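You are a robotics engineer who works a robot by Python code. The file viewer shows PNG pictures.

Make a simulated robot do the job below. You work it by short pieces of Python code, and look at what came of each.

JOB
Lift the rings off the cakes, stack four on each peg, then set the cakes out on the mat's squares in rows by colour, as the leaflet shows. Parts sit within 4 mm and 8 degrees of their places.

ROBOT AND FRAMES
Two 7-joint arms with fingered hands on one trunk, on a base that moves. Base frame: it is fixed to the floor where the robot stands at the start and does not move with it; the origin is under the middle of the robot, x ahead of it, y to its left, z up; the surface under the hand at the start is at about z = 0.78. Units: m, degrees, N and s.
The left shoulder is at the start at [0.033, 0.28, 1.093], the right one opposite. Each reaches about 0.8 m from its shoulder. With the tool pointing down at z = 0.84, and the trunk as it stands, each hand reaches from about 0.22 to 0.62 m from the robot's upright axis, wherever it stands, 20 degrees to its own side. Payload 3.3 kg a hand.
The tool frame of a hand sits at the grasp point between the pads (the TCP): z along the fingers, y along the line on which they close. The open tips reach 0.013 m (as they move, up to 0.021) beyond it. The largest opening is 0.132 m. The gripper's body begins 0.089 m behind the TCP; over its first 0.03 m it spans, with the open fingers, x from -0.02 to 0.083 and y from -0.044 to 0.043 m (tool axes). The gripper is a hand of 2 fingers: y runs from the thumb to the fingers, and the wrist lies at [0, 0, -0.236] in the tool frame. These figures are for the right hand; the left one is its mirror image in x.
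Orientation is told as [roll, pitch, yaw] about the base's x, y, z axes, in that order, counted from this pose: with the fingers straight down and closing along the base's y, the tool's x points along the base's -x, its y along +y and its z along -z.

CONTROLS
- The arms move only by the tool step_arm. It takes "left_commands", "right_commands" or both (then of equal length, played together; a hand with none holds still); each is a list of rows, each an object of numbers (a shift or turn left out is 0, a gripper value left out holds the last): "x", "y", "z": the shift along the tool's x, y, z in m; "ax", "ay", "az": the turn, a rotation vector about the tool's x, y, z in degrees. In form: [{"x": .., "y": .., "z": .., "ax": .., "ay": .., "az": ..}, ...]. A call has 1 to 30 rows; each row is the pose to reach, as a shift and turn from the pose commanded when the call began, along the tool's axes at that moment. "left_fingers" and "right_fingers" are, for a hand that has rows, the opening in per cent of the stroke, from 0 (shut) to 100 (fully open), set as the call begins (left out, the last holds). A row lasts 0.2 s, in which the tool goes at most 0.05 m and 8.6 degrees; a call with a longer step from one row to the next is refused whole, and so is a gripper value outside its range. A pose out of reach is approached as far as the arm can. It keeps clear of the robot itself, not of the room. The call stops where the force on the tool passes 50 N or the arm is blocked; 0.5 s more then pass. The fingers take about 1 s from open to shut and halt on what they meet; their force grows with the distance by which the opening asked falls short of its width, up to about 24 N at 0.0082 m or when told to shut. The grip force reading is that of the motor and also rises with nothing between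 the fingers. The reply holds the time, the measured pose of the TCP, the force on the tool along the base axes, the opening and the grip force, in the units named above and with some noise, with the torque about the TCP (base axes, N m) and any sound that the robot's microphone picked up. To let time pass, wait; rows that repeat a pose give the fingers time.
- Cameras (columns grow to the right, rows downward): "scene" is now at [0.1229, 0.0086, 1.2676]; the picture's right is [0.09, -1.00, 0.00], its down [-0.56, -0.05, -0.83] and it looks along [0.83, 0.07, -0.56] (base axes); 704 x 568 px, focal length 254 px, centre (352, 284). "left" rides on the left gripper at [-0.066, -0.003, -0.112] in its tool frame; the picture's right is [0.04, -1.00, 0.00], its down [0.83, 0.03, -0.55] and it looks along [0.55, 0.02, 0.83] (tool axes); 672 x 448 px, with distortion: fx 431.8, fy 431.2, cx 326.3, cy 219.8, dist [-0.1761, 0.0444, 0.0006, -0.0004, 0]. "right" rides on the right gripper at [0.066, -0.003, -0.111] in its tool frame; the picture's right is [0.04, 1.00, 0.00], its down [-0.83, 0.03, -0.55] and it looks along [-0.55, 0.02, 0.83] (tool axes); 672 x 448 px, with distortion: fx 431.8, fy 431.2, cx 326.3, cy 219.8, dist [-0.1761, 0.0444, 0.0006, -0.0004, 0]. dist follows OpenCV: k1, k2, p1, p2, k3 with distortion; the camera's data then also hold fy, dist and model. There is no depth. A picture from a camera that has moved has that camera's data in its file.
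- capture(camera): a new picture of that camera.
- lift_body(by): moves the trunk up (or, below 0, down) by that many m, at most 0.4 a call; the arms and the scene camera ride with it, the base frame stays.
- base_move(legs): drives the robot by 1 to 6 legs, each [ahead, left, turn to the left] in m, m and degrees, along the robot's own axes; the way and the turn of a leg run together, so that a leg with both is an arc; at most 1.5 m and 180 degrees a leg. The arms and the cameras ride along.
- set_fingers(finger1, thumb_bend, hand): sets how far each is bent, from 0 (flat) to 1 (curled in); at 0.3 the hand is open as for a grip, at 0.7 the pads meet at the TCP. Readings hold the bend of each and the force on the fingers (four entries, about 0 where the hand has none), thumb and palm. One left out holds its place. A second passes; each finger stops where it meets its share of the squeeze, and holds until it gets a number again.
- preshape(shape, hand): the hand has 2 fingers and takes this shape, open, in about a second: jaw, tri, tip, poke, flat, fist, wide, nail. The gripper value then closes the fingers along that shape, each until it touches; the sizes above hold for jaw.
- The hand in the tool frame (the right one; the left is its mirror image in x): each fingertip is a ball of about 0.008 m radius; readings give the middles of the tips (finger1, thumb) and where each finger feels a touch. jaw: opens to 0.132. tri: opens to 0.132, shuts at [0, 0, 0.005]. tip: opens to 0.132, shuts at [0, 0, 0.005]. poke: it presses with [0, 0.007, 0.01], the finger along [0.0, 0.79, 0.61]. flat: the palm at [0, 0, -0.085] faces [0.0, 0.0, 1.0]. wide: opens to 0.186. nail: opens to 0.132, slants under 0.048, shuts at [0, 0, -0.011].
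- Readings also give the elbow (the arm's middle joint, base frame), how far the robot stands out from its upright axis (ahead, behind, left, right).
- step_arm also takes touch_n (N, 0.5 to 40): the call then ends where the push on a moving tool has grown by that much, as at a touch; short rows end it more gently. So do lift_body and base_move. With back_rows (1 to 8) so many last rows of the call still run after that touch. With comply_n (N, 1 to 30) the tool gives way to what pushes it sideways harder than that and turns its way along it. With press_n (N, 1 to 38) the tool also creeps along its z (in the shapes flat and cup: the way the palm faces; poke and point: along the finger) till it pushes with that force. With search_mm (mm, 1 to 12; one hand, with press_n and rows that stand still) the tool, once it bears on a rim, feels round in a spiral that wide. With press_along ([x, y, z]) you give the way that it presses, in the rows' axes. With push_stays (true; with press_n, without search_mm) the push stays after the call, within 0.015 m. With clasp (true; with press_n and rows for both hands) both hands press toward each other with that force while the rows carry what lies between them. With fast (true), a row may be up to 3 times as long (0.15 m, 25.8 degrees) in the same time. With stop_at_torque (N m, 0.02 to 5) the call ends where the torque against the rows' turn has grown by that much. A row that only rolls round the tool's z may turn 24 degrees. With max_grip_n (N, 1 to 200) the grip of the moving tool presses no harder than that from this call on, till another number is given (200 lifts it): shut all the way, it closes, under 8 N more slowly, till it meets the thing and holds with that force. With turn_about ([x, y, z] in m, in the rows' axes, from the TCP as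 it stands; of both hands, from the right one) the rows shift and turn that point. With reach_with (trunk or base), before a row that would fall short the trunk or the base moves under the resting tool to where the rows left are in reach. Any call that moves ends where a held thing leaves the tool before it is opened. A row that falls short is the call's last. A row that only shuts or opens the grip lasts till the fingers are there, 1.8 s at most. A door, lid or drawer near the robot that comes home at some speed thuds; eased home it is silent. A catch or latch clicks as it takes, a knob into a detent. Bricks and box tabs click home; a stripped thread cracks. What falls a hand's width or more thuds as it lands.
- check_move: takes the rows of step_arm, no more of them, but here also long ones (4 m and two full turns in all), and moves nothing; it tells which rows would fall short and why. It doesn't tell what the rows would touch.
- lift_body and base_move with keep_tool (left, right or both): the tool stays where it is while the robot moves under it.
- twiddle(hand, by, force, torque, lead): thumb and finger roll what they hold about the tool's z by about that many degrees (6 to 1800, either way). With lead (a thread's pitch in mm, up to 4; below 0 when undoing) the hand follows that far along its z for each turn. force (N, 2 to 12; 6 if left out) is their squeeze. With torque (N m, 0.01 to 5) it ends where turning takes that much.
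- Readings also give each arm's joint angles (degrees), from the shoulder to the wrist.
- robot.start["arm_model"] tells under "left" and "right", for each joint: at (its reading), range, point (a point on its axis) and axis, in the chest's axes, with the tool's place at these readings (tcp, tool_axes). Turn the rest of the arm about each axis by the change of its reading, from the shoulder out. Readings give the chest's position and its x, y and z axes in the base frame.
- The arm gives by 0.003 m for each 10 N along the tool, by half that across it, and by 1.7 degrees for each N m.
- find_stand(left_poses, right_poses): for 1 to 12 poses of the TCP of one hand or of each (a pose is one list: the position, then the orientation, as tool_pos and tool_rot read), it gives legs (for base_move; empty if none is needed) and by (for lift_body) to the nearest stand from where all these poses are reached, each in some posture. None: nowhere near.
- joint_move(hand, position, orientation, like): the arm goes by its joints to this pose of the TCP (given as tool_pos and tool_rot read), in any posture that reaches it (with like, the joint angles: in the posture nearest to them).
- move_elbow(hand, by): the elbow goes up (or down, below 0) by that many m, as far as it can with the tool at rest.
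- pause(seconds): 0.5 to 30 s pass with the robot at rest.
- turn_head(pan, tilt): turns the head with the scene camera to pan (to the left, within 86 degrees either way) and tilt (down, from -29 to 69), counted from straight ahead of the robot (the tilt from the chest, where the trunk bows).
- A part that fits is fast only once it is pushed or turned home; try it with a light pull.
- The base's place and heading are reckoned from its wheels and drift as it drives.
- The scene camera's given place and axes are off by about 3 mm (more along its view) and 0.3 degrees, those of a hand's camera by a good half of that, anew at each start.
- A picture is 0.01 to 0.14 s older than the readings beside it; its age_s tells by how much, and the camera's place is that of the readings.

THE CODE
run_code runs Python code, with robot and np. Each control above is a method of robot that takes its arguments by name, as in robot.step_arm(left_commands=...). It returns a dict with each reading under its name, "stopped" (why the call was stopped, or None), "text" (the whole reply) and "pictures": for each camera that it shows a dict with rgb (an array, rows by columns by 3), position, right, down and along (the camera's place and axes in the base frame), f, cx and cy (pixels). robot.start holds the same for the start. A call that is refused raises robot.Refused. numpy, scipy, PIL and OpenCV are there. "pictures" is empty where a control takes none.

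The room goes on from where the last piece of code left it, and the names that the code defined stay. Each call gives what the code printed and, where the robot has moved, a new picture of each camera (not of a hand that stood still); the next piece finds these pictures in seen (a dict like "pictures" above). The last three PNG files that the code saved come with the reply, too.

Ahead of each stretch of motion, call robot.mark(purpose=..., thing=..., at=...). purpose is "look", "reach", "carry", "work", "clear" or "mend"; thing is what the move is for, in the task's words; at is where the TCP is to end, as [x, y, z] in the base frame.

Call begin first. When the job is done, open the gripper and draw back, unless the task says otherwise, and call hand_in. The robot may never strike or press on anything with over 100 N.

Request:
begin()

```text
The code runs in /workdir/runs/start0.
time_s: 0.0
left_tool_pos: [0.378, 0.1578, 1.0703]
left_tool_rot: [0.0, 0.2, 0.0]
left_contact_force: [-0.4, -0.1, 1.1]
left_ft_torque: [-0.02, -0.01, -0.01]
left_finger_gap: 0.1319
left_gripper_force: 0.0
left_shape: jaw
left_bend: [0.3, 0.3]
left_finger forces: [0.0, 0.0, 0.1, 0.0, 0.1, 0.0]
left_fingertips: [[-0.0007, 0.074, 0.0057], [0.0002, -0.0745, 0.0054]]
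left_joint angles: [151.1, 7.1, -118.7, 82.5, -83.8, 58.2, -116.6]
left_elbow: [0.2004, 0.2925, 1.3319]
right_tool_pos: [0.3961, -0.1041, 1.103]
right_tool_rot: [-0.1, 0.1, 0.0]
right_contact_force: [0.0, 0.1, 0.1]
right_ft_torque: [0.01, -0.01, -0.01]
right_finger_gap: 0.1321
right_gripper_force: 0.0
right_shape: jaw
right_bend: [0.3, 0.3]
right_finger forces: [0.0, 0.1, 0.1, 0.0, 0.1, 0.0]
right_fingertips: [[0.0002, 0.0739, 0.0048], [-0.0001, -0.0744, 0.0055]]
right_joint angles: [155.2, -14.8, -140.9, 60.3, -79.7, 82.5, 51.3]
right_elbow: [0.186, -0.1899, 1.328]
trunk travel left (down, up): [-0.375, 0.386]
robot x, y, heading: [-0.0014, 0.0003, -0.1]
stands out: [0.469, 0.28, 0.361, 0.343]
chest position: [0.0169, 0.0005, 1.0938]
chest axes: [[0.9977, 0.0, -0.0671], [0.0, 1.0, -0.0005], [0.0671, 0.0005, 0.9977]]
head pan, tilt: [5.2, 33.8]
at 0 s; pictures: scene, right, left
```

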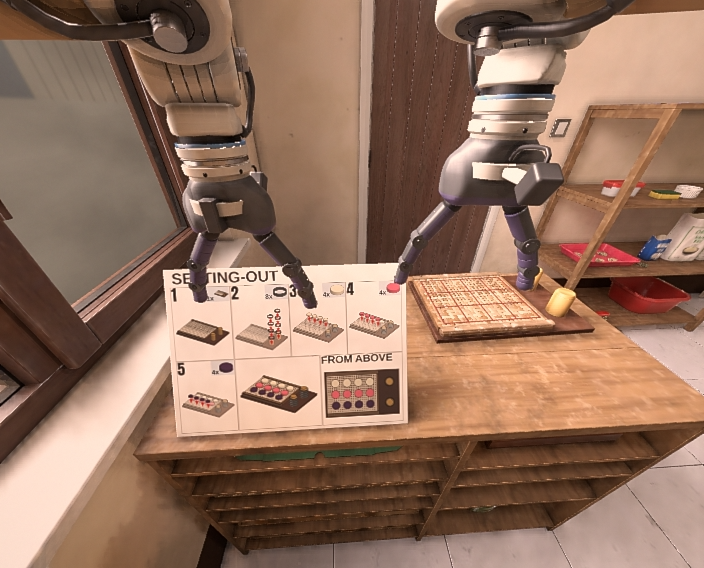

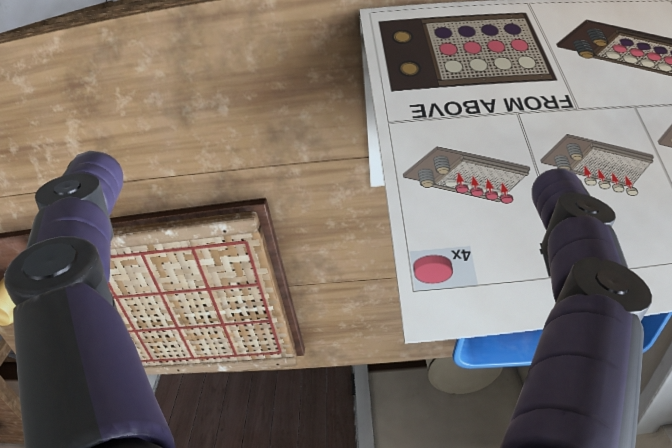

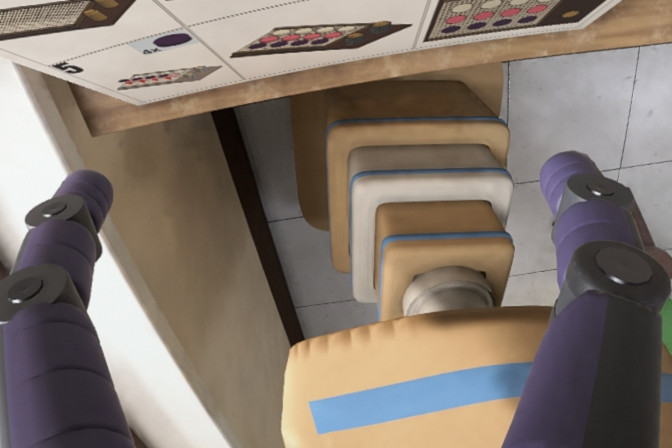

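```python
from PIL import Image
import cv2
st=robot.start
print(st.keys())
for k,p in st['pictures'].items():
    print(k,{a:(b if a!='rgb' else b.shape) for a,b in p.items()})
print(st['arm_model'])
def crop(p,box,s,name):
    im=Image.fromarray(p['rgb'] if isinstance(p,dict) else p).crop(box)
    im=im.resize((int(im.width*s),int(im.height*s)),Image.LANCZOS); im.save(name)
crop(st['pictures']['scene'],(150,250,420,450),5,'a.png')
crop(st['pictures']['scene'],(390,240,630,370),5,'b.png')
crop(st['pictures']['right'],(340,0,672,400),3,'c.png')
```

```text
dict_keys(['stopped', 'text', 'time_s', 'left_tool_pos', 'left_tool_rot', 'left_contact_force', 'left_ft_torque', 'left_finger_gap', 'left_gripper_force', 'left_shape', 'left_bend', 'left_finger forces', 'left_fingertips', 'left_joint angles', 'left_elbow', 'right_tool_pos', 'right_tool_rot', 'right_contact_force', 'right_ft_torque', 'right_finger_gap', 'right_gripper_force', 'right_shape', 'right_bend', 'right_finger forces', 'right_fingertips', 'right_joint angles', 'right_elbow', 'trunk travel left (down, up)', 'robot x, y, heading', 'stands out', 'chest position', 'chest axes', 'head pan, tilt', 'pictures', 'arm_model'])
scene {'position': array([0.1229, 0.0086, 1.2676]), 'right': array([ 9.030e-02, -9.959e-01,  2.000e-04]), 'down': array([-0.5566, -0.0506, -0.8292]), 'along': array([ 0.8259,  0.0748, -0.5589]), 'f': 254.1, 'cx': 352.0, 'cy': 284.0, 'age_s': 0.12, 'rgb': (568, 704, 3)}
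right {'position': array([ 0.3314, -0.1062,  1.2121]), 'right': array([-0.0402,  0.9992, -0.0016]), 'down': array([0.8319, 0.0343, 0.5538]), 'along': array([ 0.5534,  0.0208, -0.8327]), 'f': 431.8, 'cx': 326.3, 'cy': 219.8, 'fy': 431.2, 'dist': array([-0.1761,  0.0444,  0.0006, -0.0004,  0.    ]), 'model': 'radial', 'age_s': 0.109, 'rgb': (448, 672, 3)}
left {'position': array([0.4458, 0.1536, 1.1804]), 'right': array([-4.080e-02, -9.992e-01, -7.000e-04]), 'down': array([-0.8311,  0.0336,  0.555 ]), 'along': array([-0.5546,  0.0232, -0.8318]), 'f': 431.8, 'cx': 326.3, 'cy': 219.8, 'fy': 431.2, 'dist': array([-0.1761,  0.0444,  0.0006, -0.0004,  0.    ]), 'model': 'radial', 'age_s': 0.133, 'rgb': (448, 672, 3)}
{'left': {'at': [151.1, 7.07, -118.67, 82.48, -83.77, 58.22, -116.64], 'range': [[-66.0, 170.0], [-23.0, 147.0], [-147.0, 147.0], [2.0, 144.0], [-84.0, 84.0], [-115.0, 115.0], [-172.0, 172.0]], 'point': [[0.016, 0.2136, 0.0009], [0.016, 0.2797, 0.0009], [0.0576, 0.2904, 0.077], [0.1681, 0.2908, 0.2506], [0.2849, 0.1297, 0.2714], [0.3411, 0.1567, 0.238], [0.3449, 0.1567, 0.1831]], 'axis': [[0.0, -1.0, -0.0005], [-0.8772, -0.0003, 0.4801], [-0.4764, -0.1227, -0.8706], [0.7413, 0.4764, -0.4728], [-0.4104, -0.2356, -0.8809], [-0.4475, 0.8938, -0.0306], [-0.0695, -0.0007, 0.9976]], 'slides': [False, False, False, False, False, False, False], 'tcp': [0.3575, 0.1569, 0.0022], 'tool_axes': [[-0.9976, -0.0001, -0.0695], [-0.0002, 1.0, 0.0007], [0.0695, 0.0007, -0.9976]]}, 'right': {'at': [155.25, -14.78, -140.88, 60.33, -79.66, 82.51, 51.29], 'range': [[-66.0, 170.0], [-23.0, 147.0], [-147.0, 147.0], [2.0, 144.0], [-84.0, 84.0], [-115.0, 115.0], [-172.0, 172.0]], 'point': [[0.016, -0.2147, 0.0007], [0.016, -0.2808, 0.0006], [0.0511, -0.2585, 0.0775], [0.151, -0.1893, 0.2435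], [0.3012, -0.0616, 0.2773], [0.3565, -0.1055, 0.272], [0.3603, -0.1055, 0.2171]], 'axis': [[0.0, -1.0, -0.0005], [0.9096, 0.0002, -0.4154], [0.4017, 0.2547, 0.8796], [-0.6562, 0.7501, 0.0824], [0.0328, -0.0808, 0.9962], [0.6239, 0.7803, 0.0427], [0.0693, -0.0008, -0.9976]], 'slides': [False, False, False, False, False, False, False], 'tcp': [0.3729, -0.1057, 0.0362], 'tool_axes': [[-0.9976, 0.0, -0.0693], [0.0001, 1.0, -0.0008], [0.0693, -0.0008, -0.9976]]}}
at 0 s; pictures: a.png, b.png, c.png
```

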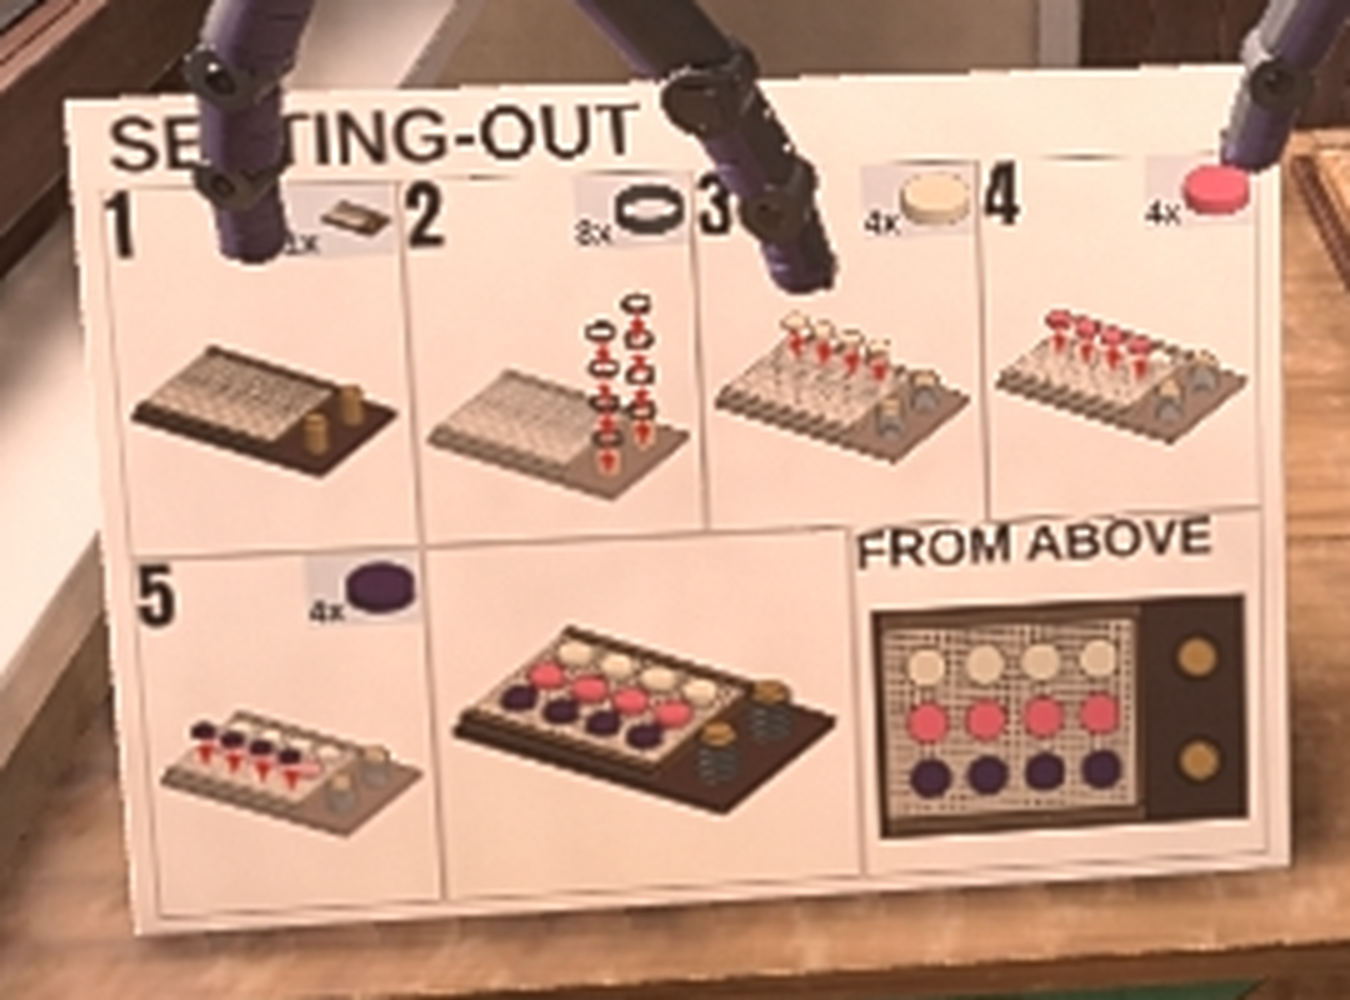

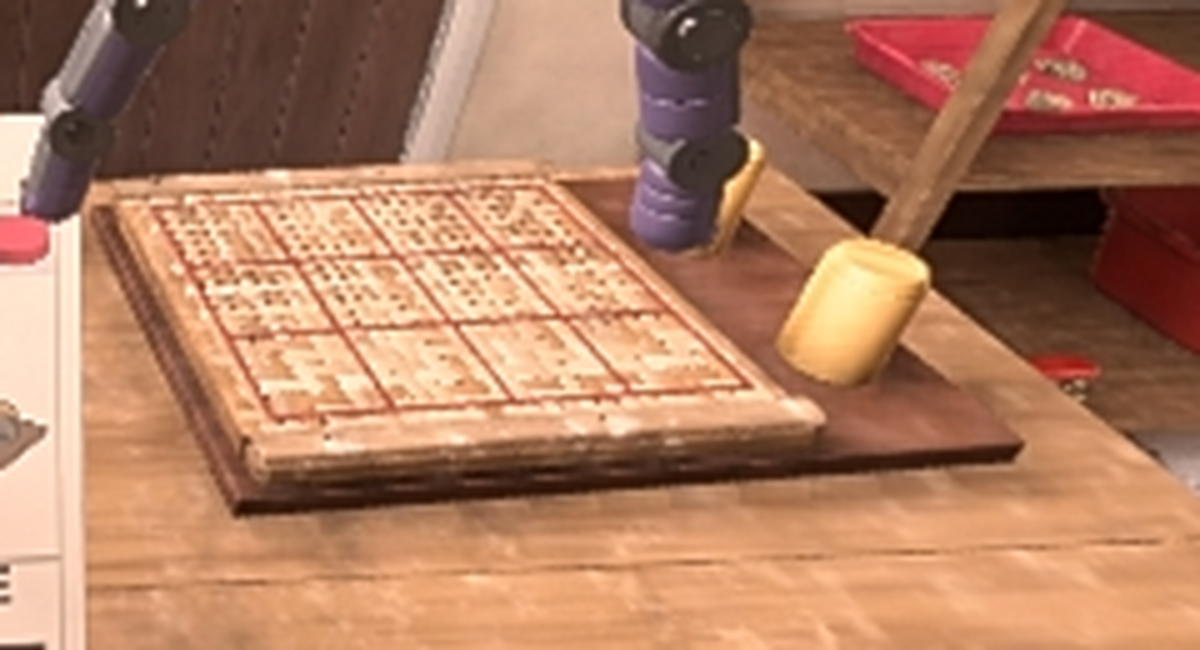

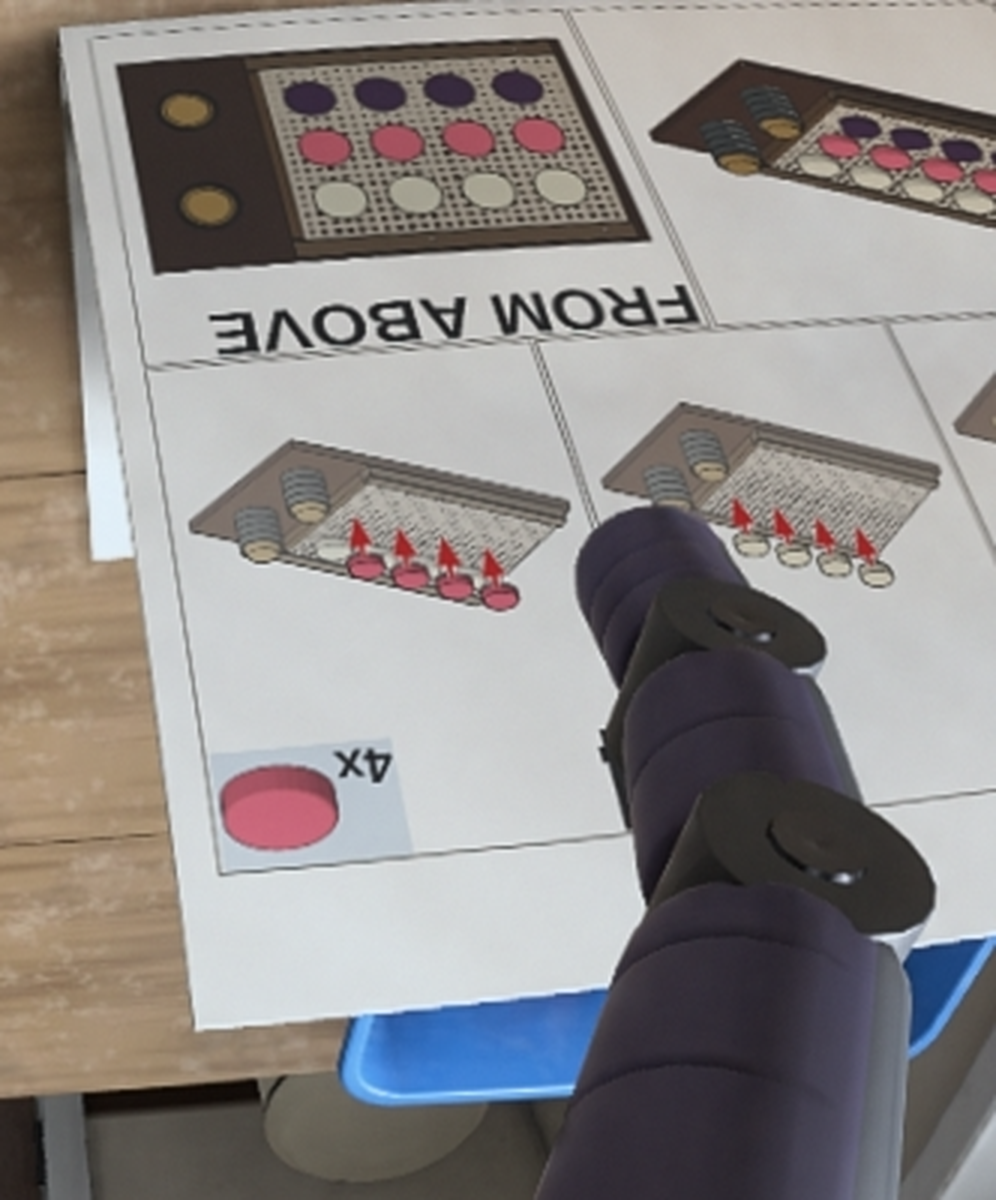

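```python
from scipy.spatial.transform import Rotation as R
np.set_printoptions(precision=4,suppress=True,linewidth=160)
def ray(p,u,v):
    if 'dist' in p:
        K=np.array([[p['f'],0,p['cx']],[0,p['fy'],p['cy']],[0,0,1.]])
        q=cv2.undistortPointsIter(np.array([[[u,v]]],float),K,np.array(p['dist'],float),None,None,(cv2.TERM_CRITERIA_COUNT|cv2.TERM_CRITERIA_EPS,100,1e-10))[0,0]
    else: q=((u-p['cx'])/p['f'],(v-p['cy'])/p['f'])
    d=q[0]*np.array(p['right'])+q[1]*np.array(p['down'])+np.array(p['along'])
    return np.array(p['position']),d/np.linalg.norm(d)
def onz(p,u,v,z):
    o,d=ray(p,u,v); return o+d*(z-o[2])/d[2]
def proj(p,X):
    X=np.atleast_2d(X)-np.array(p['position'])
    x=X@np.array(p['right']);y=X@np.array(p['down']);z=X@np.array(p['along'])
    x=x/z;y=y/z
    if 'dist' in p:
        k1,k2,p1,p2,k3=p['dist'];r2=x*x+y*y;f=1+k1*r2+k2*r2*r2+k3*r2**3
        x,y=x*f+2*p1*x*y+p2*(r2+2*x*x),y*f+p1*(r2+2*y*y)+2*p2*x*y
        return np.c_[p['cx']+p['f']*x,p['cy']+p['fy']*y]
    return np.c_[p['cx']+p['f']*x,p['cy']+p['f']*y]
def tri(*obs):
    A=np.zeros((3,3));b=np.zeros(3);rs=[]
    for p,u,v in obs:
        o,d=ray(p,u,v);M=np.eye(3)-np.outer(d,d);A+=M;b+=M@o;rs.append((o,M))
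    X=np.linalg.solve(A,b)
    return X,[round(float(np.linalg.norm(M@(X-o))),4) for o,M in rs]
S0=st['pictures']['scene'];R0=st['pictures']['right'];L0=st['pictures']['left']
print('leaflet top right',tri((S0,405,263),(R0,405.5,343)))
print('leaflet bot right',tri((S0,407.6,422.5),(R0,360,9.5)))
print('leaflet bot left',tri((S0,177,437),(L0,139,104)))
print('board near left',tri((S0,437.5,342),(R0,267,198)))
print('grid near left',tri((S0,445,324),(R0,245,240)))
print('grid far left',tri((S0,420.5,281),(R0,276,352)))
for n,u,v in [('table nl',135,455),('table nr',703,423),('table far r',543,272),('board nr',594,329),('peg near',556,312),('peg far',530,288),('leaflet bl',177,437)]:
    print(n,onz(S0,u,v,0.78))
for n,u,v in [('tray corner',455,362),('tray',520,366),('tray r',672,312),('table far',380,365),('table far',160,374),('easel foot',371,186)]:
    print(n,onz(R0,u,v,0.78),onz(R0,u,v,0.81))
```

```text
leaflet top right (array([ 0.5314, -0.0507,  1.0422]), [0.0005, 0.0005])
leaflet bot right (array([ 0.3795, -0.0731,  0.7884]), [0.0009, 0.0009])
leaflet bot left (array([0.3219, 0.3463, 0.7763]), [0.0011, 0.0011])
board near left (array([ 0.5809, -0.1628,  0.7973]), [0.0007, 0.0007])
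grid near left (array([ 0.6266, -0.1871,  0.8166]), [0.0012, 0.0012])
grid far left (array([ 0.8466, -0.1579,  0.8004]), [0.0041, 0.0041])
table nl [0.2862 0.3976 0.78  ]
table nr [ 0.4342 -0.6314  0.78  ]
table far r [ 0.9863 -0.6215  0.78  ]
board nr [ 0.685  -0.6014  0.78  ]
peg near [ 0.7507 -0.5392  0.78  ]
peg far [ 0.8736 -0.5232  0.78  ]
leaflet bl [0.3204 0.345  0.78  ]
tray corner [0.8851 0.1228 0.78  ] [0.8467 0.1069 0.81  ]
tray [0.8988 0.2401 0.78  ] [0.8594 0.2161 0.81  ]
tray r [0.7754 0.4749 0.78  ] [0.7446 0.4345 0.81  ]
table far [0.8932 0.0013 0.78  ] [ 0.8542 -0.0061  0.81  ]
table far [ 0.9424 -0.363   0.78  ] [ 0.9    -0.3451  0.81  ]
easel foot [ 0.5699 -0.0461  0.78  ] [ 0.5534 -0.0503  0.81  ]
at 0 s; pictures: none, as the robot has not moved
```

```python
def tryfs(**k):
    try:
        r=robot.find_stand(**k); print(k,'->',r['text'])
    except Exception as e: print(k,'ERR',e)
tryfs(left_poses=[[0.75,0.25,0.82,0,0,0]])
tryfs(right_poses=[[0.75,0.25,0.82,0,0,0]])
tryfs(right_poses=[[0.75,-0.3,0.83,0,0,0]])
tryfs(right_poses=[[0.85,-0.5,0.86,0,0,0]])
tryfs(right_poses=[[0.65,-0.3,0.83,0,0,0]])
tryfs(right_poses=[[0.75,-0.3,0.83,0,-30,0]])
tryfs(left_poses=[[0.75,0.25,0.82,0,0,0],[0.75,-0.3,0.83,0,0,0]])
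r=robot.check_move(right_commands=[dict(x=-0.35,y=-0.2,z=0.27)]);print(r['text'])
r=robot.check_move(left_commands=[dict(x=-0.35,y=0.1,z=0.25)]);print(r['text'])
print([a for a in dir(robot) if not a.startswith('_')])
```

```text
{'left_poses': [[0.75, 0.25, 0.82, 0, 0, 0]]} -> legs: [[0.0, 0.075, 0.0], [0.0, 0.0, -60.0]]
by: 0.0
{'right_poses': [[0.75, 0.25, 0.82, 0, 0, 0]]} -> legs: [[0.0, 0.075, 0.0], [0.0, 0.0, 90.0]]
by: 0.0
{'right_poses': [[0.75, -0.3, 0.83, 0, 0, 0]]} -> legs: [[0.075, -0.225, 0.0], [0.0, 0.0, 60.0]]
by: 0.0
{'right_poses': [[0.85, -0.5, 0.86, 0, 0, 0]]} -> legs: [[1.2, 0.0, 0.0]]
by: 0.0
{'right_poses': [[0.65, -0.3, 0.83, 0, 0, 0]]} -> legs: [[0.0, 0.0, 60.0]]
by: 0.0
{'right_poses': [[0.75, -0.3, 0.83, 0, -30, 0]]} -> legs: [[0.0, 0.0, 30.0]]
by: -0.1
{'left_poses': [[0.75, 0.25, 0.82, 0, 0, 0], [0.75, -0.3, 0.83, 0, 0, 0]]} -> legs: [[1.2, 0.0, 0.0], [0.0, 0.0, 90.0]]
by: -0.1
right hand would fall short: row 1 (row 1: joint 3 at its end (1 is at the shoulder); short by 0.388 m and 0.0 degrees; no clear posture reaches the last pose from here; it does with the base 0.2 m ahead and 0.0 to the left; with reach_with the robot looks for a place from which the rows are in reach)
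right fingertips at the last pose, as now bent (base frame): [[0.744, -0.232, 0.828], [0.744, -0.38, 0.828]]
left hand would fall short: row 1 (row 1: joint 3 at its end (1 is at the shoulder); short by 0.274 m and 0.0 degrees; no clear posture reaches the last pose from here; it does with the base 0.2 m ahead and 0.0 to the left; with reach_with the robot looks for a place from which the rows are in reach)
left fingertips at the last pose, as now bent (base frame): [[0.727, 0.332, 0.815], [0.727, 0.183, 0.815]]
['Refused', 'start']
at 0 s; pictures: scene
```

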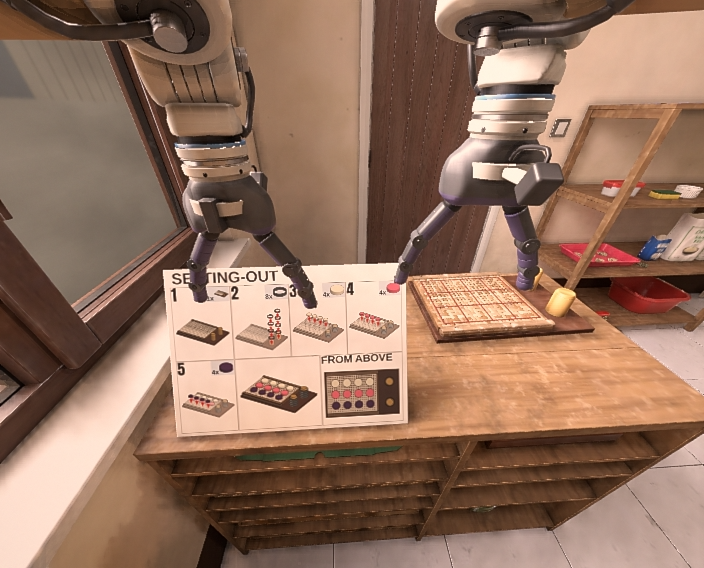

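```python
for n,u,v in [('shelf foot r',692,330),('shelf foot mid',640,328),('table foot l',245,553),('table foot r',553,528),('skirting',205,560)]:
    print(n,onz(S0,u,v,0.0))
for n,u,v in [('bin',465,392),('bin',430,375),('door frame',362,440)]:
    print(n,onz(R0,u,v,0.0),onz(R0,u,v,0.3))
robot.mark(purpose="look",thing="way round the table",at=list(st['right_tool_pos']))
r=robot.turn_head(pan=-55,tilt=38)
print(r['text'])
```

```text
shelf foot r [ 1.6359 -2.2573  0.    ]
shelf foot mid [ 1.6244 -1.9097  0.    ]
table foot l [0.2981 0.3973 0.    ]
table foot r [ 0.4624 -0.7039  0.    ]
skirting [0.2697 0.5262 0.    ]
bin [2.1221 0.6438 0.    ] [1.6789 0.4582 0.3   ]
bin [1.9805 0.4387 0.    ] [1.5723 0.3038 0.3   ]
door frame [2.583  0.1788 0.    ] [2.0257 0.1083 0.3   ]
time_s: 1.7
left_tool_pos: [0.378, 0.1574, 1.0701]
left_tool_rot: [0.0, 0.2, 0.0]
left_contact_force: [0.1, -0.2, -0.1]
left_ft_torque: [-0.02, 0.02, -0.03]
left_finger_gap: 0.1319
left_gripper_force: 0.0
left_shape: jaw
left_bend: [0.3, 0.3]
left_finger forces: [0.0, 0.0, 0.0, 0.0, 0.1, 0.0]
left_fingertips: [[-0.0007, 0.074, 0.0057], [0.0002, -0.0745, 0.0054]]
left_joint angles: [151.1, 7.0, -118.7, 82.4, -83.8, 58.3, -116.7]
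left_elbow: [0.2004, 0.2925, 1.3319]
right_tool_pos: [0.3958, -0.1046, 1.1032]
right_tool_rot: [-0.1, 0.1, 0.0]
right_contact_force: [0.2, 0.5, -0.5]
right_ft_torque: [-0.02, 0.0, 0.0]
right_finger_gap: 0.1321
right_gripper_force: 0.0
right_shape: jaw
right_bend: [0.3, 0.3]
right_finger forces: [0.0, 0.1, 0.0, 0.0, 0.0, 0.0]
right_fingertips: [[0.0002, 0.0739, 0.0048], [-0.0001, -0.0744, 0.0055]]
right_joint angles: [155.3, -14.8, -141.2, 60.4, -79.5, 82.8, 51.3]
right_elbow: [0.1837, -0.1898, 1.3251]
trunk travel left (down, up): [-0.375, 0.386]
robot x, y, heading: [-0.0014, 0.0003, -0.1]
stands out: [0.47, 0.28, 0.361, 0.343]
chest position: [0.0169, 0.0005, 1.0938]
chest axes: [[0.9977, 0.0, -0.0671], [0.0, 1.0, -0.0004], [0.0671, 0.0004, 0.9977]]
head pan, tilt: [-55.0, 38.0]
at 2 s; pictures: scene
```

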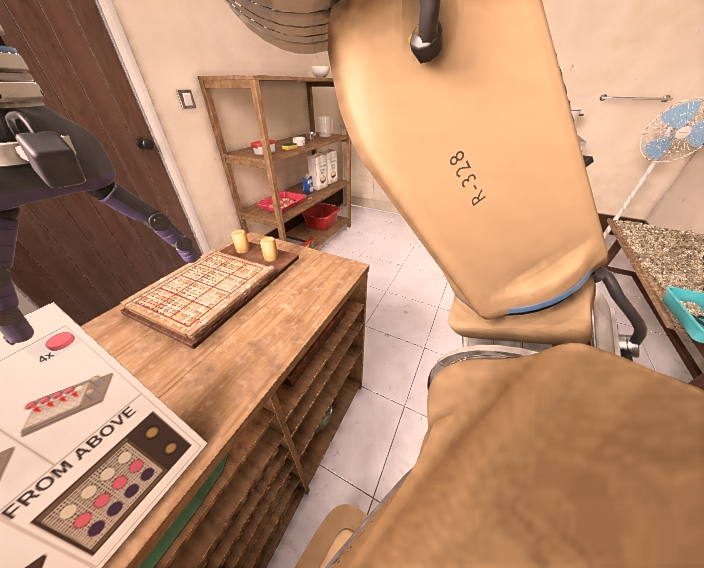

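```python
S1=seen['scene'] if 'scene' in seen else r['pictures']['scene']
print({a:b for a,b in S1.items() if a!='rgb'})
crop(S1,(100,40,450,340),3.5,'a.png')
crop(S1,(540,60,704,420),3.2,'b.png')
print('table nr',tri((S0,703,423),(S1,368,266)))
print('peg near top',tri((S0,566,292),(S1,268,239)))
print('board nr',tri((S0,594,328.5),(S1,298,256)))
print('shelf top near-left',tri((S0,590,105),(S1,198,77)))
for n,u,v,z in [('table far r',272,236,0.78),('table nr',368,266,.78),('table foot',361,388,0),('shelf foot',350,226,0),('wall',375,208,0),('side table corner',609,219,.75),('side table edge',704,372,.75),('side table corner',609,219,.5),('side table edge',704,372,.5),('base corner',345,505,0.2)]:
    print(n,onz(S1,u,v,z))
```

```text
{'position': array([ 0.0841, -0.0702,  1.2614]), 'right': array([-0.8187, -0.5743,  0.0032]), 'down': array([-0.3562,  0.5033, -0.7873]), 'along': array([ 0.4505, -0.6457, -0.6166]), 'f': 254.1, 'cx': 352.0, 'cy': 284.0, 'age_s': 0.12}
table nr (array([ 0.4954, -0.7612,  0.7012]), [0.0162, 0.0162])
peg near top (array([ 0.7428, -0.5279,  0.8587]), [0.0009, 0.0009])
board nr (array([ 0.6546, -0.5679,  0.8067]), [0.0011, 0.0011])
shelf top near-left (array([ 1.8275, -1.0676,  1.2972]), [0.0036, 0.0036])
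table far r [ 0.8803 -0.6451  0.78  ]
table nr [ 0.4483 -0.6863  0.78  ]
table foot [ 0.4546 -0.6884  0.    ]
shelf foot [ 1.638 -2.253  0.   ]
wall [ 1.6837 -2.8797  0.    ]
side table corner [-0.2715 -1.7526  0.75  ]
side table edge [-0.3823 -0.8025  0.75  ]
side table corner [-0.4453 -2.5751  0.5   ]
side table edge [-0.6103 -1.1604  0.5   ]
base corner [ 0.2172 -0.2269  0.2   ]
at 2 s; pictures: a.png, b.png
```

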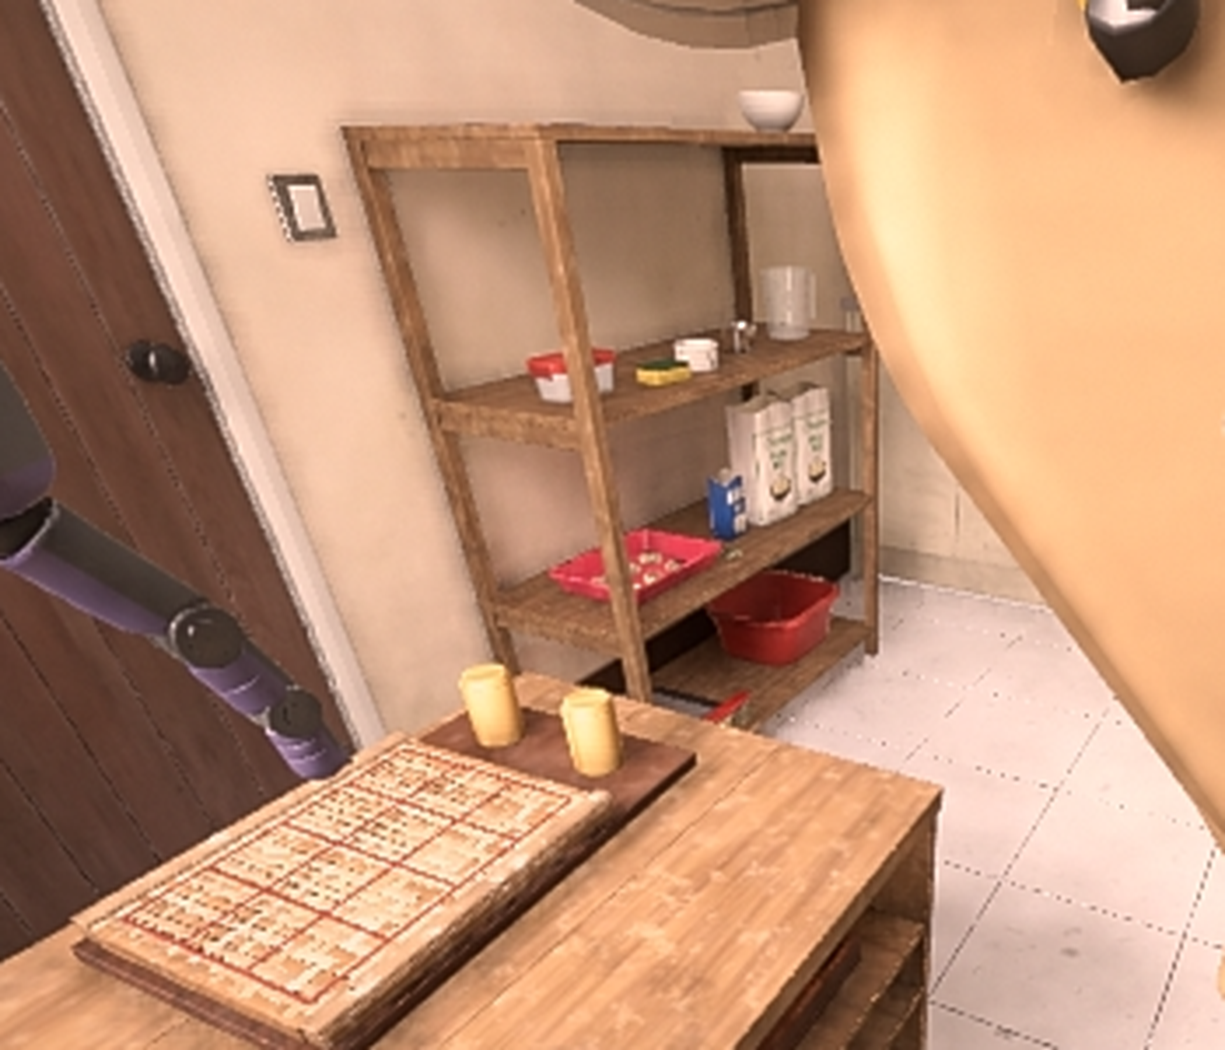

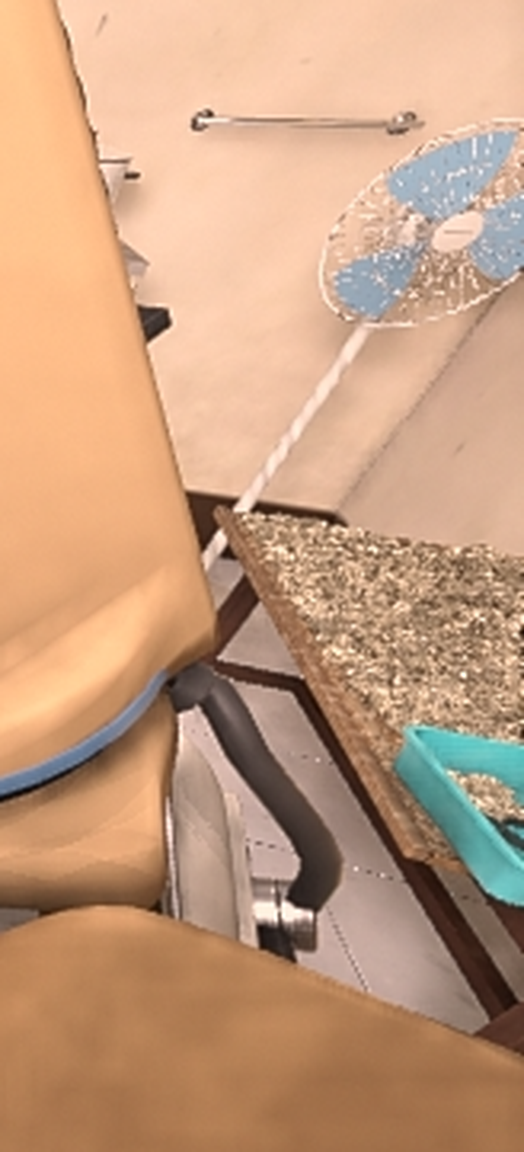

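```python
th=np.radians(8.3)
def uv(X): return np.array([X[0]*np.cos(th)+X[1]*np.sin(th),-X[0]*np.sin(th)+X[1]*np.cos(th)]+list(X[2:]))
def tri2(*obs):
    A=np.zeros((2,2));b=np.zeros(2)
    for p,u,v in obs:
        o,d=ray(p,u,v);d=d[:2]/np.linalg.norm(d[:2]);M=np.eye(2)-np.outer(d,d);A+=M;b+=M@o[:2]
    return np.linalg.solve(A,b)
crop(S0,(520,80,704,350),4,'a.png')
crop(R0,(100,330,672,448),2.5,'b.png')
crop(S0,(340,0,560,290),3.5,'c.png')
```

```text
at 2 s; pictures: a.png, b.png, c.png
```

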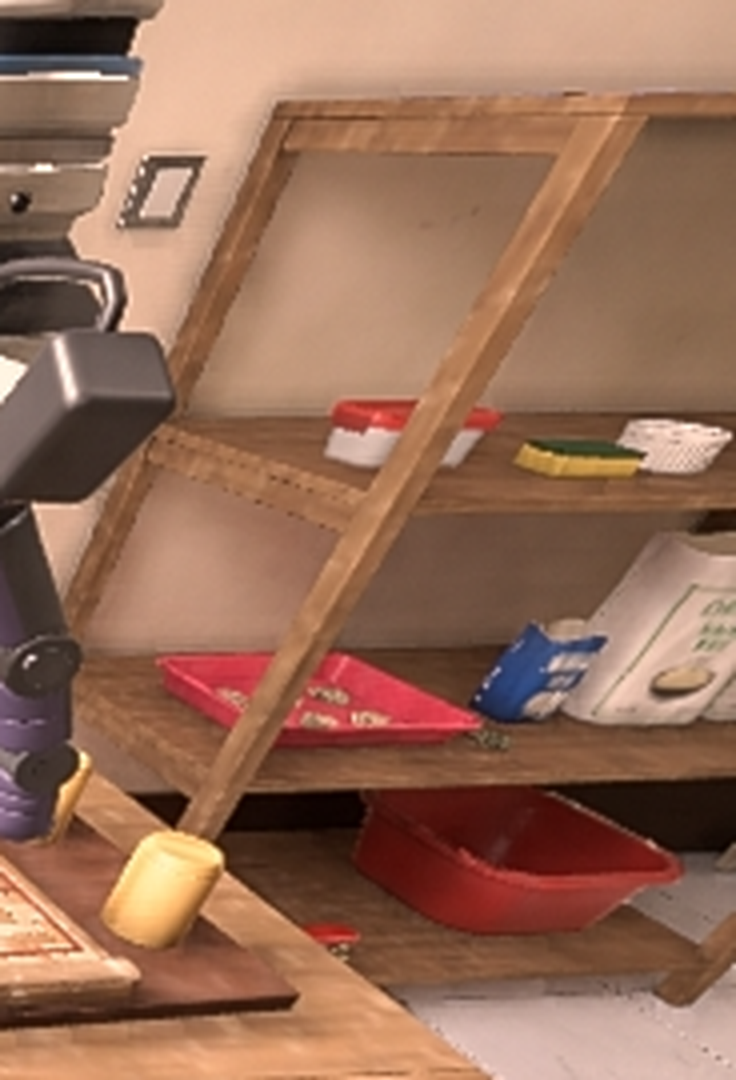

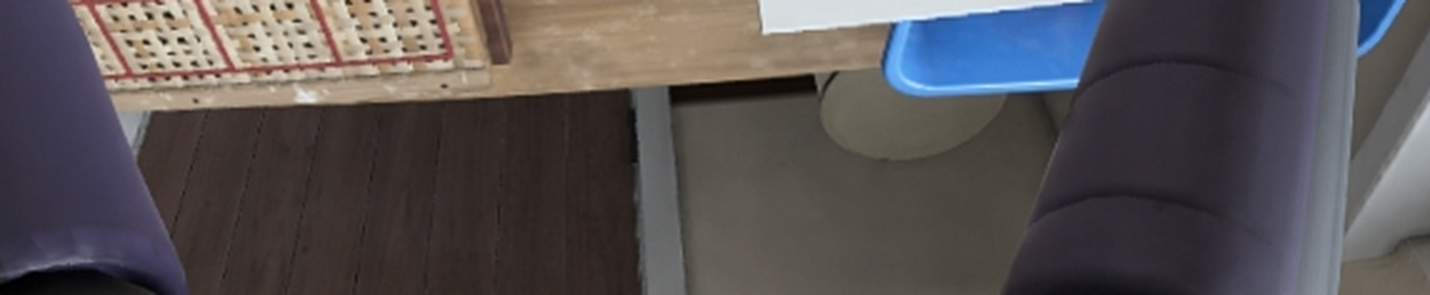

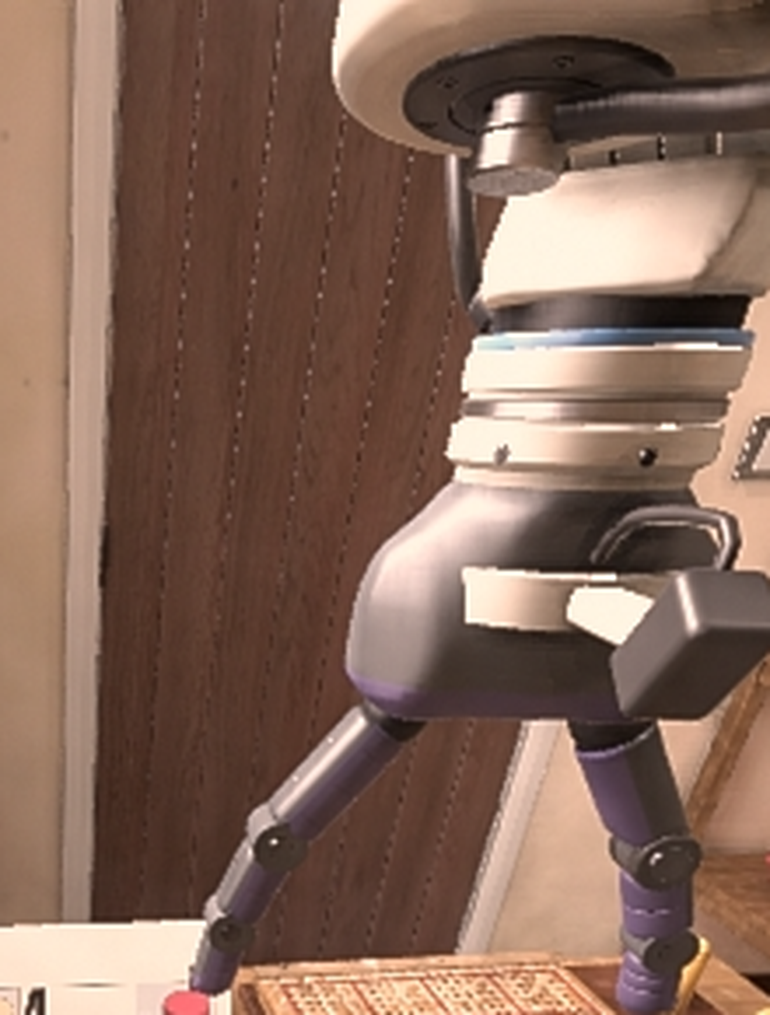

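```python
print('door left edge',uv(tri2((S0,368,200),(R0,355,400))))
print('door right edge',uv(tri2((S0,477,250),(R0,157,388))))
print('skirting bottom',uv(onz(S0,700,293,0)))
print('shelf right foot',uv(onz(S0,690,331,0)),uv(onz(S1,349,227,0)))
Xf=onz(S0,690,331,0)
# shelf front plane u=const
def onu(p,a,b,u0):
    o,d=ray(p,a,b);o=uv(o);d=uv(d);return o+d*(u0-o[0])/d[0]
uf=uv(Xf)[0]
print('front post',onu(S0,673,110,uf),onu(S1,255,82,uf),onu(S0,572,285,uf))
print('front post tri',uv(tri((S0,677,105),(S1,254,77))[0]))
for n,p,a,b,z in [('table far r',S1,249,233,.78),('table far r',S0,543,272,.78),('table nr',S1,368,266,.78),('side table',S1,609,219,.5),('side table',S1,668,329,.5),('side table',S1,609,219,.75),('side table',S1,668,329,.75),('skirt R0',R0,400,367,0.08)]:
    print(n,uv(onz(p,a,b,z)))
for P in ([0.85,-0.3,0.83],[0.8,0.0,0.83],[0.8,0.25,0.82],[0.78,0.35,0.82]):
    tryfs(right_poses=[P+[0,0,0]],)
tryfs(right_poses=[[0.7,0.25,0.82,0,0,188],[0.8,0.25,0.82,0,0,188]],left_poses=[[0.7,-0.25,0.83,0,0,188],[0.75,-0.5,0.87,0,0,188]])
tryfs(left_poses=[[0.7,0.25,0.82,0,0,188],[0.7,-0.25,0.83,0,0,188],[0.75,-0.5,0.87,0,0,188]])
tryfs(right_poses=[[0.7,0.25,0.82,0,0,188],[0.7,-0.25,0.83,0,0,188],[0.75,-0.5,0.87,0,0,188]])
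```

```text
door left edge [ 1.7208 -0.1962]
door right edge [ 1.6667 -0.9618]
skirting bottom [ 1.7047 -3.0524  0.    ]
shelf right foot [ 1.2844 -2.4444 -0.    ] [ 1.2939 -2.4377  0.    ]
front post [ 1.2844 -1.3599  1.2769] [ 1.2844 -1.3631  1.272 ] [ 1.2844 -1.366   0.4293]
front post tri [ 1.2661 -1.3431  1.2923]
table far r [ 0.8799 -0.743   0.78  ]
table far r [ 0.8863 -0.7573  0.78  ]
table nr [ 0.3446 -0.7438  0.78  ]
side table [-0.8123 -2.4838  0.5   ]
side table [-0.7445 -1.2625  0.5   ]
side table [-0.5216 -1.6951  0.75  ]
side table [-0.4761 -0.8748  0.75  ]
skirt R0 [ 1.8345 -0.0027  0.08  ]
{'right_poses': [[0.85, -0.3, 0.83, 0, 0, 0]]} -> legs: [[1.2, 0.0, 0.0]]
by: 0.0
{'right_poses': [[0.8, 0.0, 0.83, 0, 0, 0]]} -> legs: [[0.075, -0.225, 0.0], [0.0, 0.0, 90.0]]
by: 0.0
{'right_poses': [[0.8, 0.25, 0.82, 0, 0, 0]]} -> legs: None
by: None
{'right_poses': [[0.78, 0.35, 0.82, 0, 0, 0]]} -> legs: None
by: None
{'right_poses': [[0.7, 0.25, 0.82, 0, 0, 188], [0.8, 0.25, 0.82, 0, 0, 188]], 'left_poses': [[0.7, -0.25, 0.83, 0, 0, 188], [0.75, -0.5, 0.87, 0, 0, 188]]} -> legs: None
by: None
{'left_poses': [[0.7, 0.25, 0.82, 0, 0, 188], [0.7, -0.25, 0.83, 0, 0, 188], [0.75, -0.5, 0.87, 0, 0, 188]]} -> legs: [[1.2, -0.075, 0.0], [0.0, 0.0, 90.0]]
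by: 0.1
{'right_poses': [[0.7, 0.25, 0.82, 0, 0, 188], [0.7, -0.25, 0.83, 0, 0, 188], [0.75, -0.5, 0.87, 0, 0, 188]]} -> legs: [[1.2, -0.075, 0.0], [0.0, 0.0, -90.0]]
by: 0.0
at 2 s; pictures: scene
```

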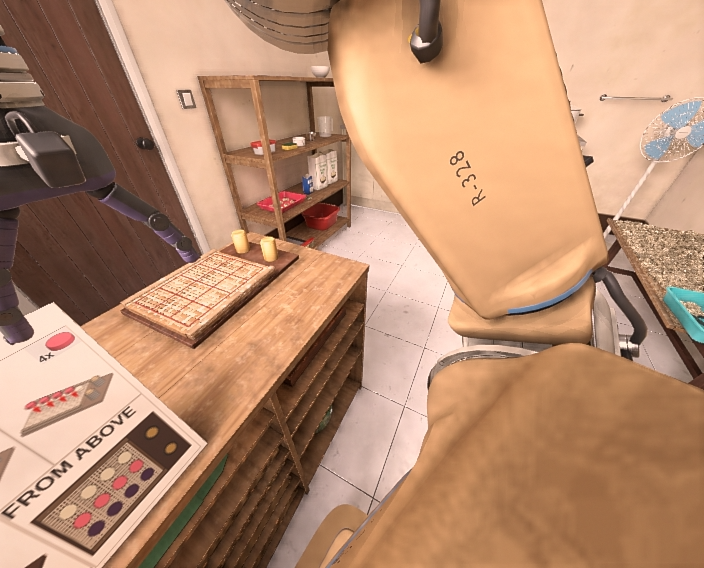

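```python
crop(L0,(250,30,560,330),3.5,'a.png')
crop(S1,(270,440,440,568),5,'b.png')
for z in (0.15,0.2,0.25,0.3,0.35):
    print(z,[onz(L0,a,b,z)[:2] for a,b in [(291,100),(300,215),(320,229),(502,70),(502,110)]],[onz(S1,a,b,z)[:2] for a,b in [(298,565),(330,512),(345,504),(364,515)]])
```

```text
0.15 [array([0.1156, 0.2543]), array([-0.2217,  0.2566]), array([-0.2727,  0.202 ]), array([ 0.1799, -0.2626]), array([ 0.0768, -0.2779])] [array([ 0.2563, -0.0456]), array([ 0.2536, -0.1915]), array([ 0.225 , -0.2364]), array([ 0.1575, -0.2498])]
0.2 [array([0.1316, 0.2495]), array([-0.1893,  0.2516]), array([-0.2378,  0.1996]), array([ 0.1928, -0.2424]), array([ 0.0947, -0.257 ])] [array([ 0.2486, -0.0467]), array([ 0.2459, -0.186 ]), array([ 0.2187, -0.2289]), array([ 0.1542, -0.2417])]
0.25 [array([0.1477, 0.2446]), array([-0.157 ,  0.2466]), array([-0.203 ,  0.1973]), array([ 0.2057, -0.2222]), array([ 0.1126, -0.236 ])] [array([ 0.2408, -0.0478]), array([ 0.2383, -0.1805]), array([ 0.2124, -0.2214]), array([ 0.1509, -0.2336])]
0.3 [array([0.1637, 0.2397]), array([-0.1246,  0.2416]), array([-0.1681,  0.1949]), array([ 0.2186, -0.202 ]), array([ 0.1305, -0.2151])] [array([ 0.2331, -0.0489]), array([ 0.2307, -0.1751]), array([ 0.206 , -0.2139]), array([ 0.1476, -0.2256])]
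0.35 [array([0.1797, 0.2348]), array([-0.0922,  0.2366]), array([-0.1332,  0.1926]), array([ 0.2315, -0.1818]), array([ 0.1484, -0.1942])] [array([ 0.2253, -0.05  ]), array([ 0.2231, -0.1696]), array([ 0.1997, -0.2065]), array([ 0.1443, -0.2175])]
at 2 s; pictures: a.png, b.png
```

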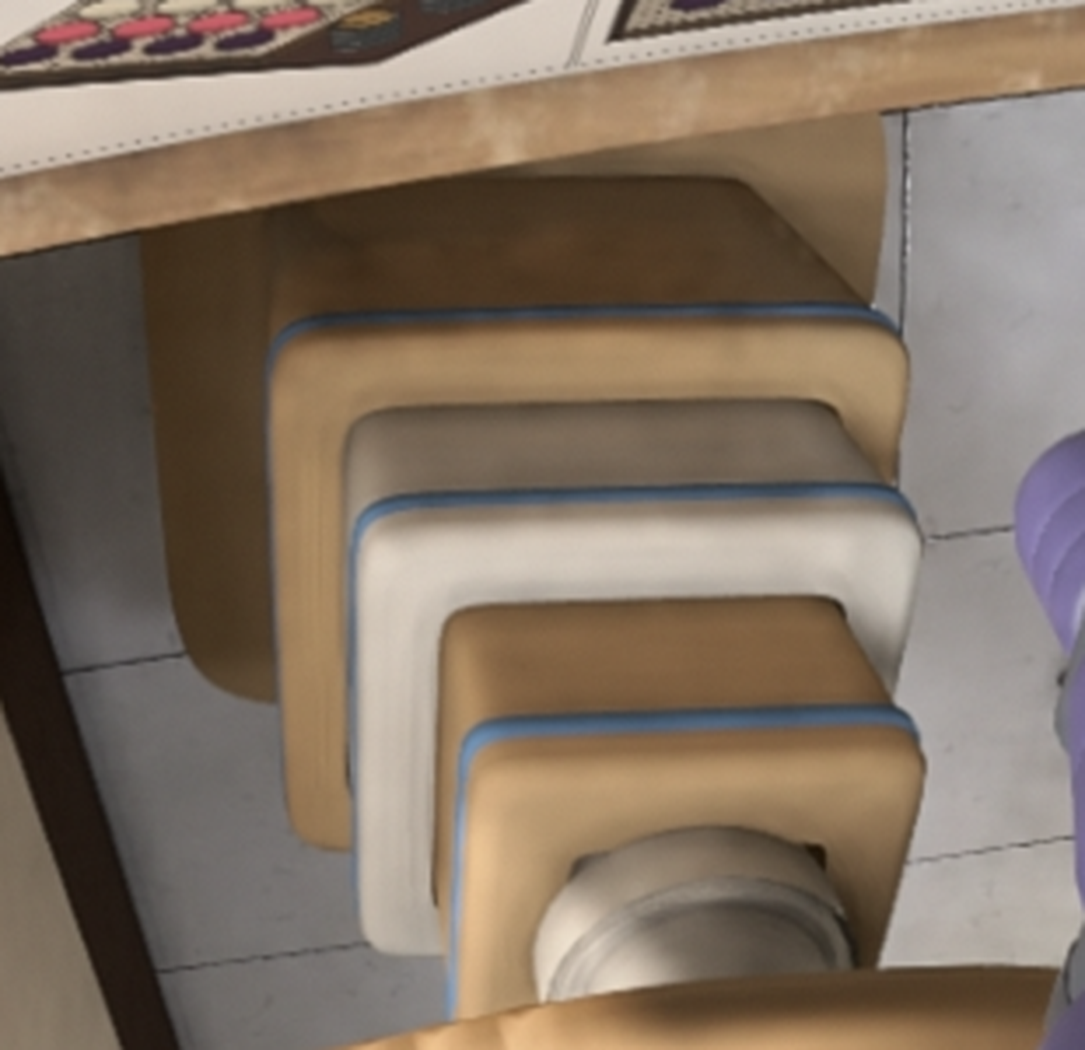

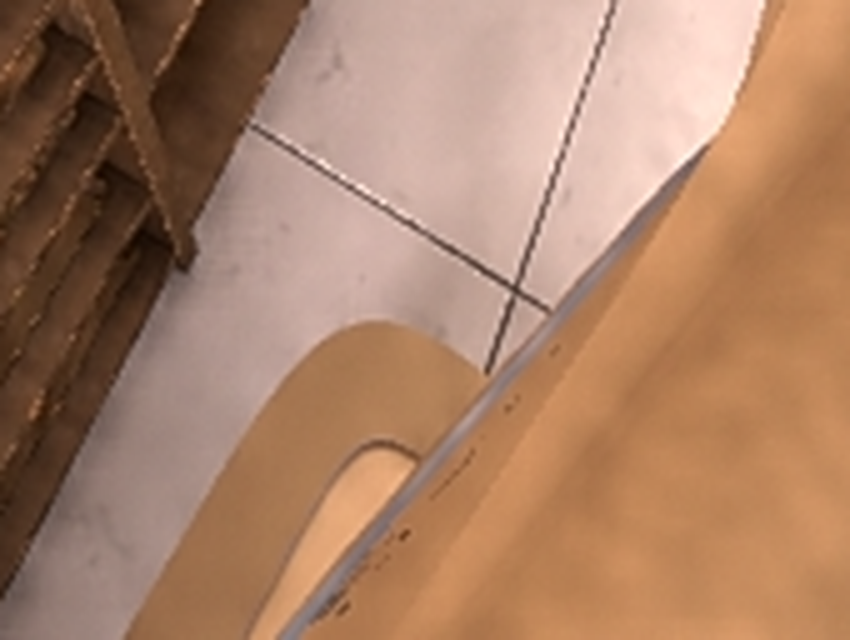

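```python
def xy(U): return np.array([U[0]*np.cos(th)-U[1]*np.sin(th),U[0]*np.sin(th)+U[1]*np.cos(th)]+list(U[2:]))
im=S1['rgb'].copy()
for u_ in np.arange(-0.6,1.01,0.2):
    for v_ in np.arange(-2.0,-0.1,0.2):
        X=xy([u_,v_,0])
        if (X-S1['position'])@S1['along']<0.1: continue
        q=proj(S1,X)[0]
        if 0<=q[0]<704 and 0<=q[1]<568:
            col=(0,0,255) if (u_>-0.3 and v_>-1.45) else (0,160,0)
            cv2.circle(im,(int(q[0]),int(q[1])),2,col,-1)
            if abs(u_)<0.01 or abs(v_+1.0)<0.01: cv2.putText(im,'%.1f,%.1f'%(u_,v_),(int(q[0])+2,int(q[1])),0,0.28,col,1)
crop(im,(300,180,704,568),2.8,'a.png')
```

```text
at 2 s; pictures: a.png
```

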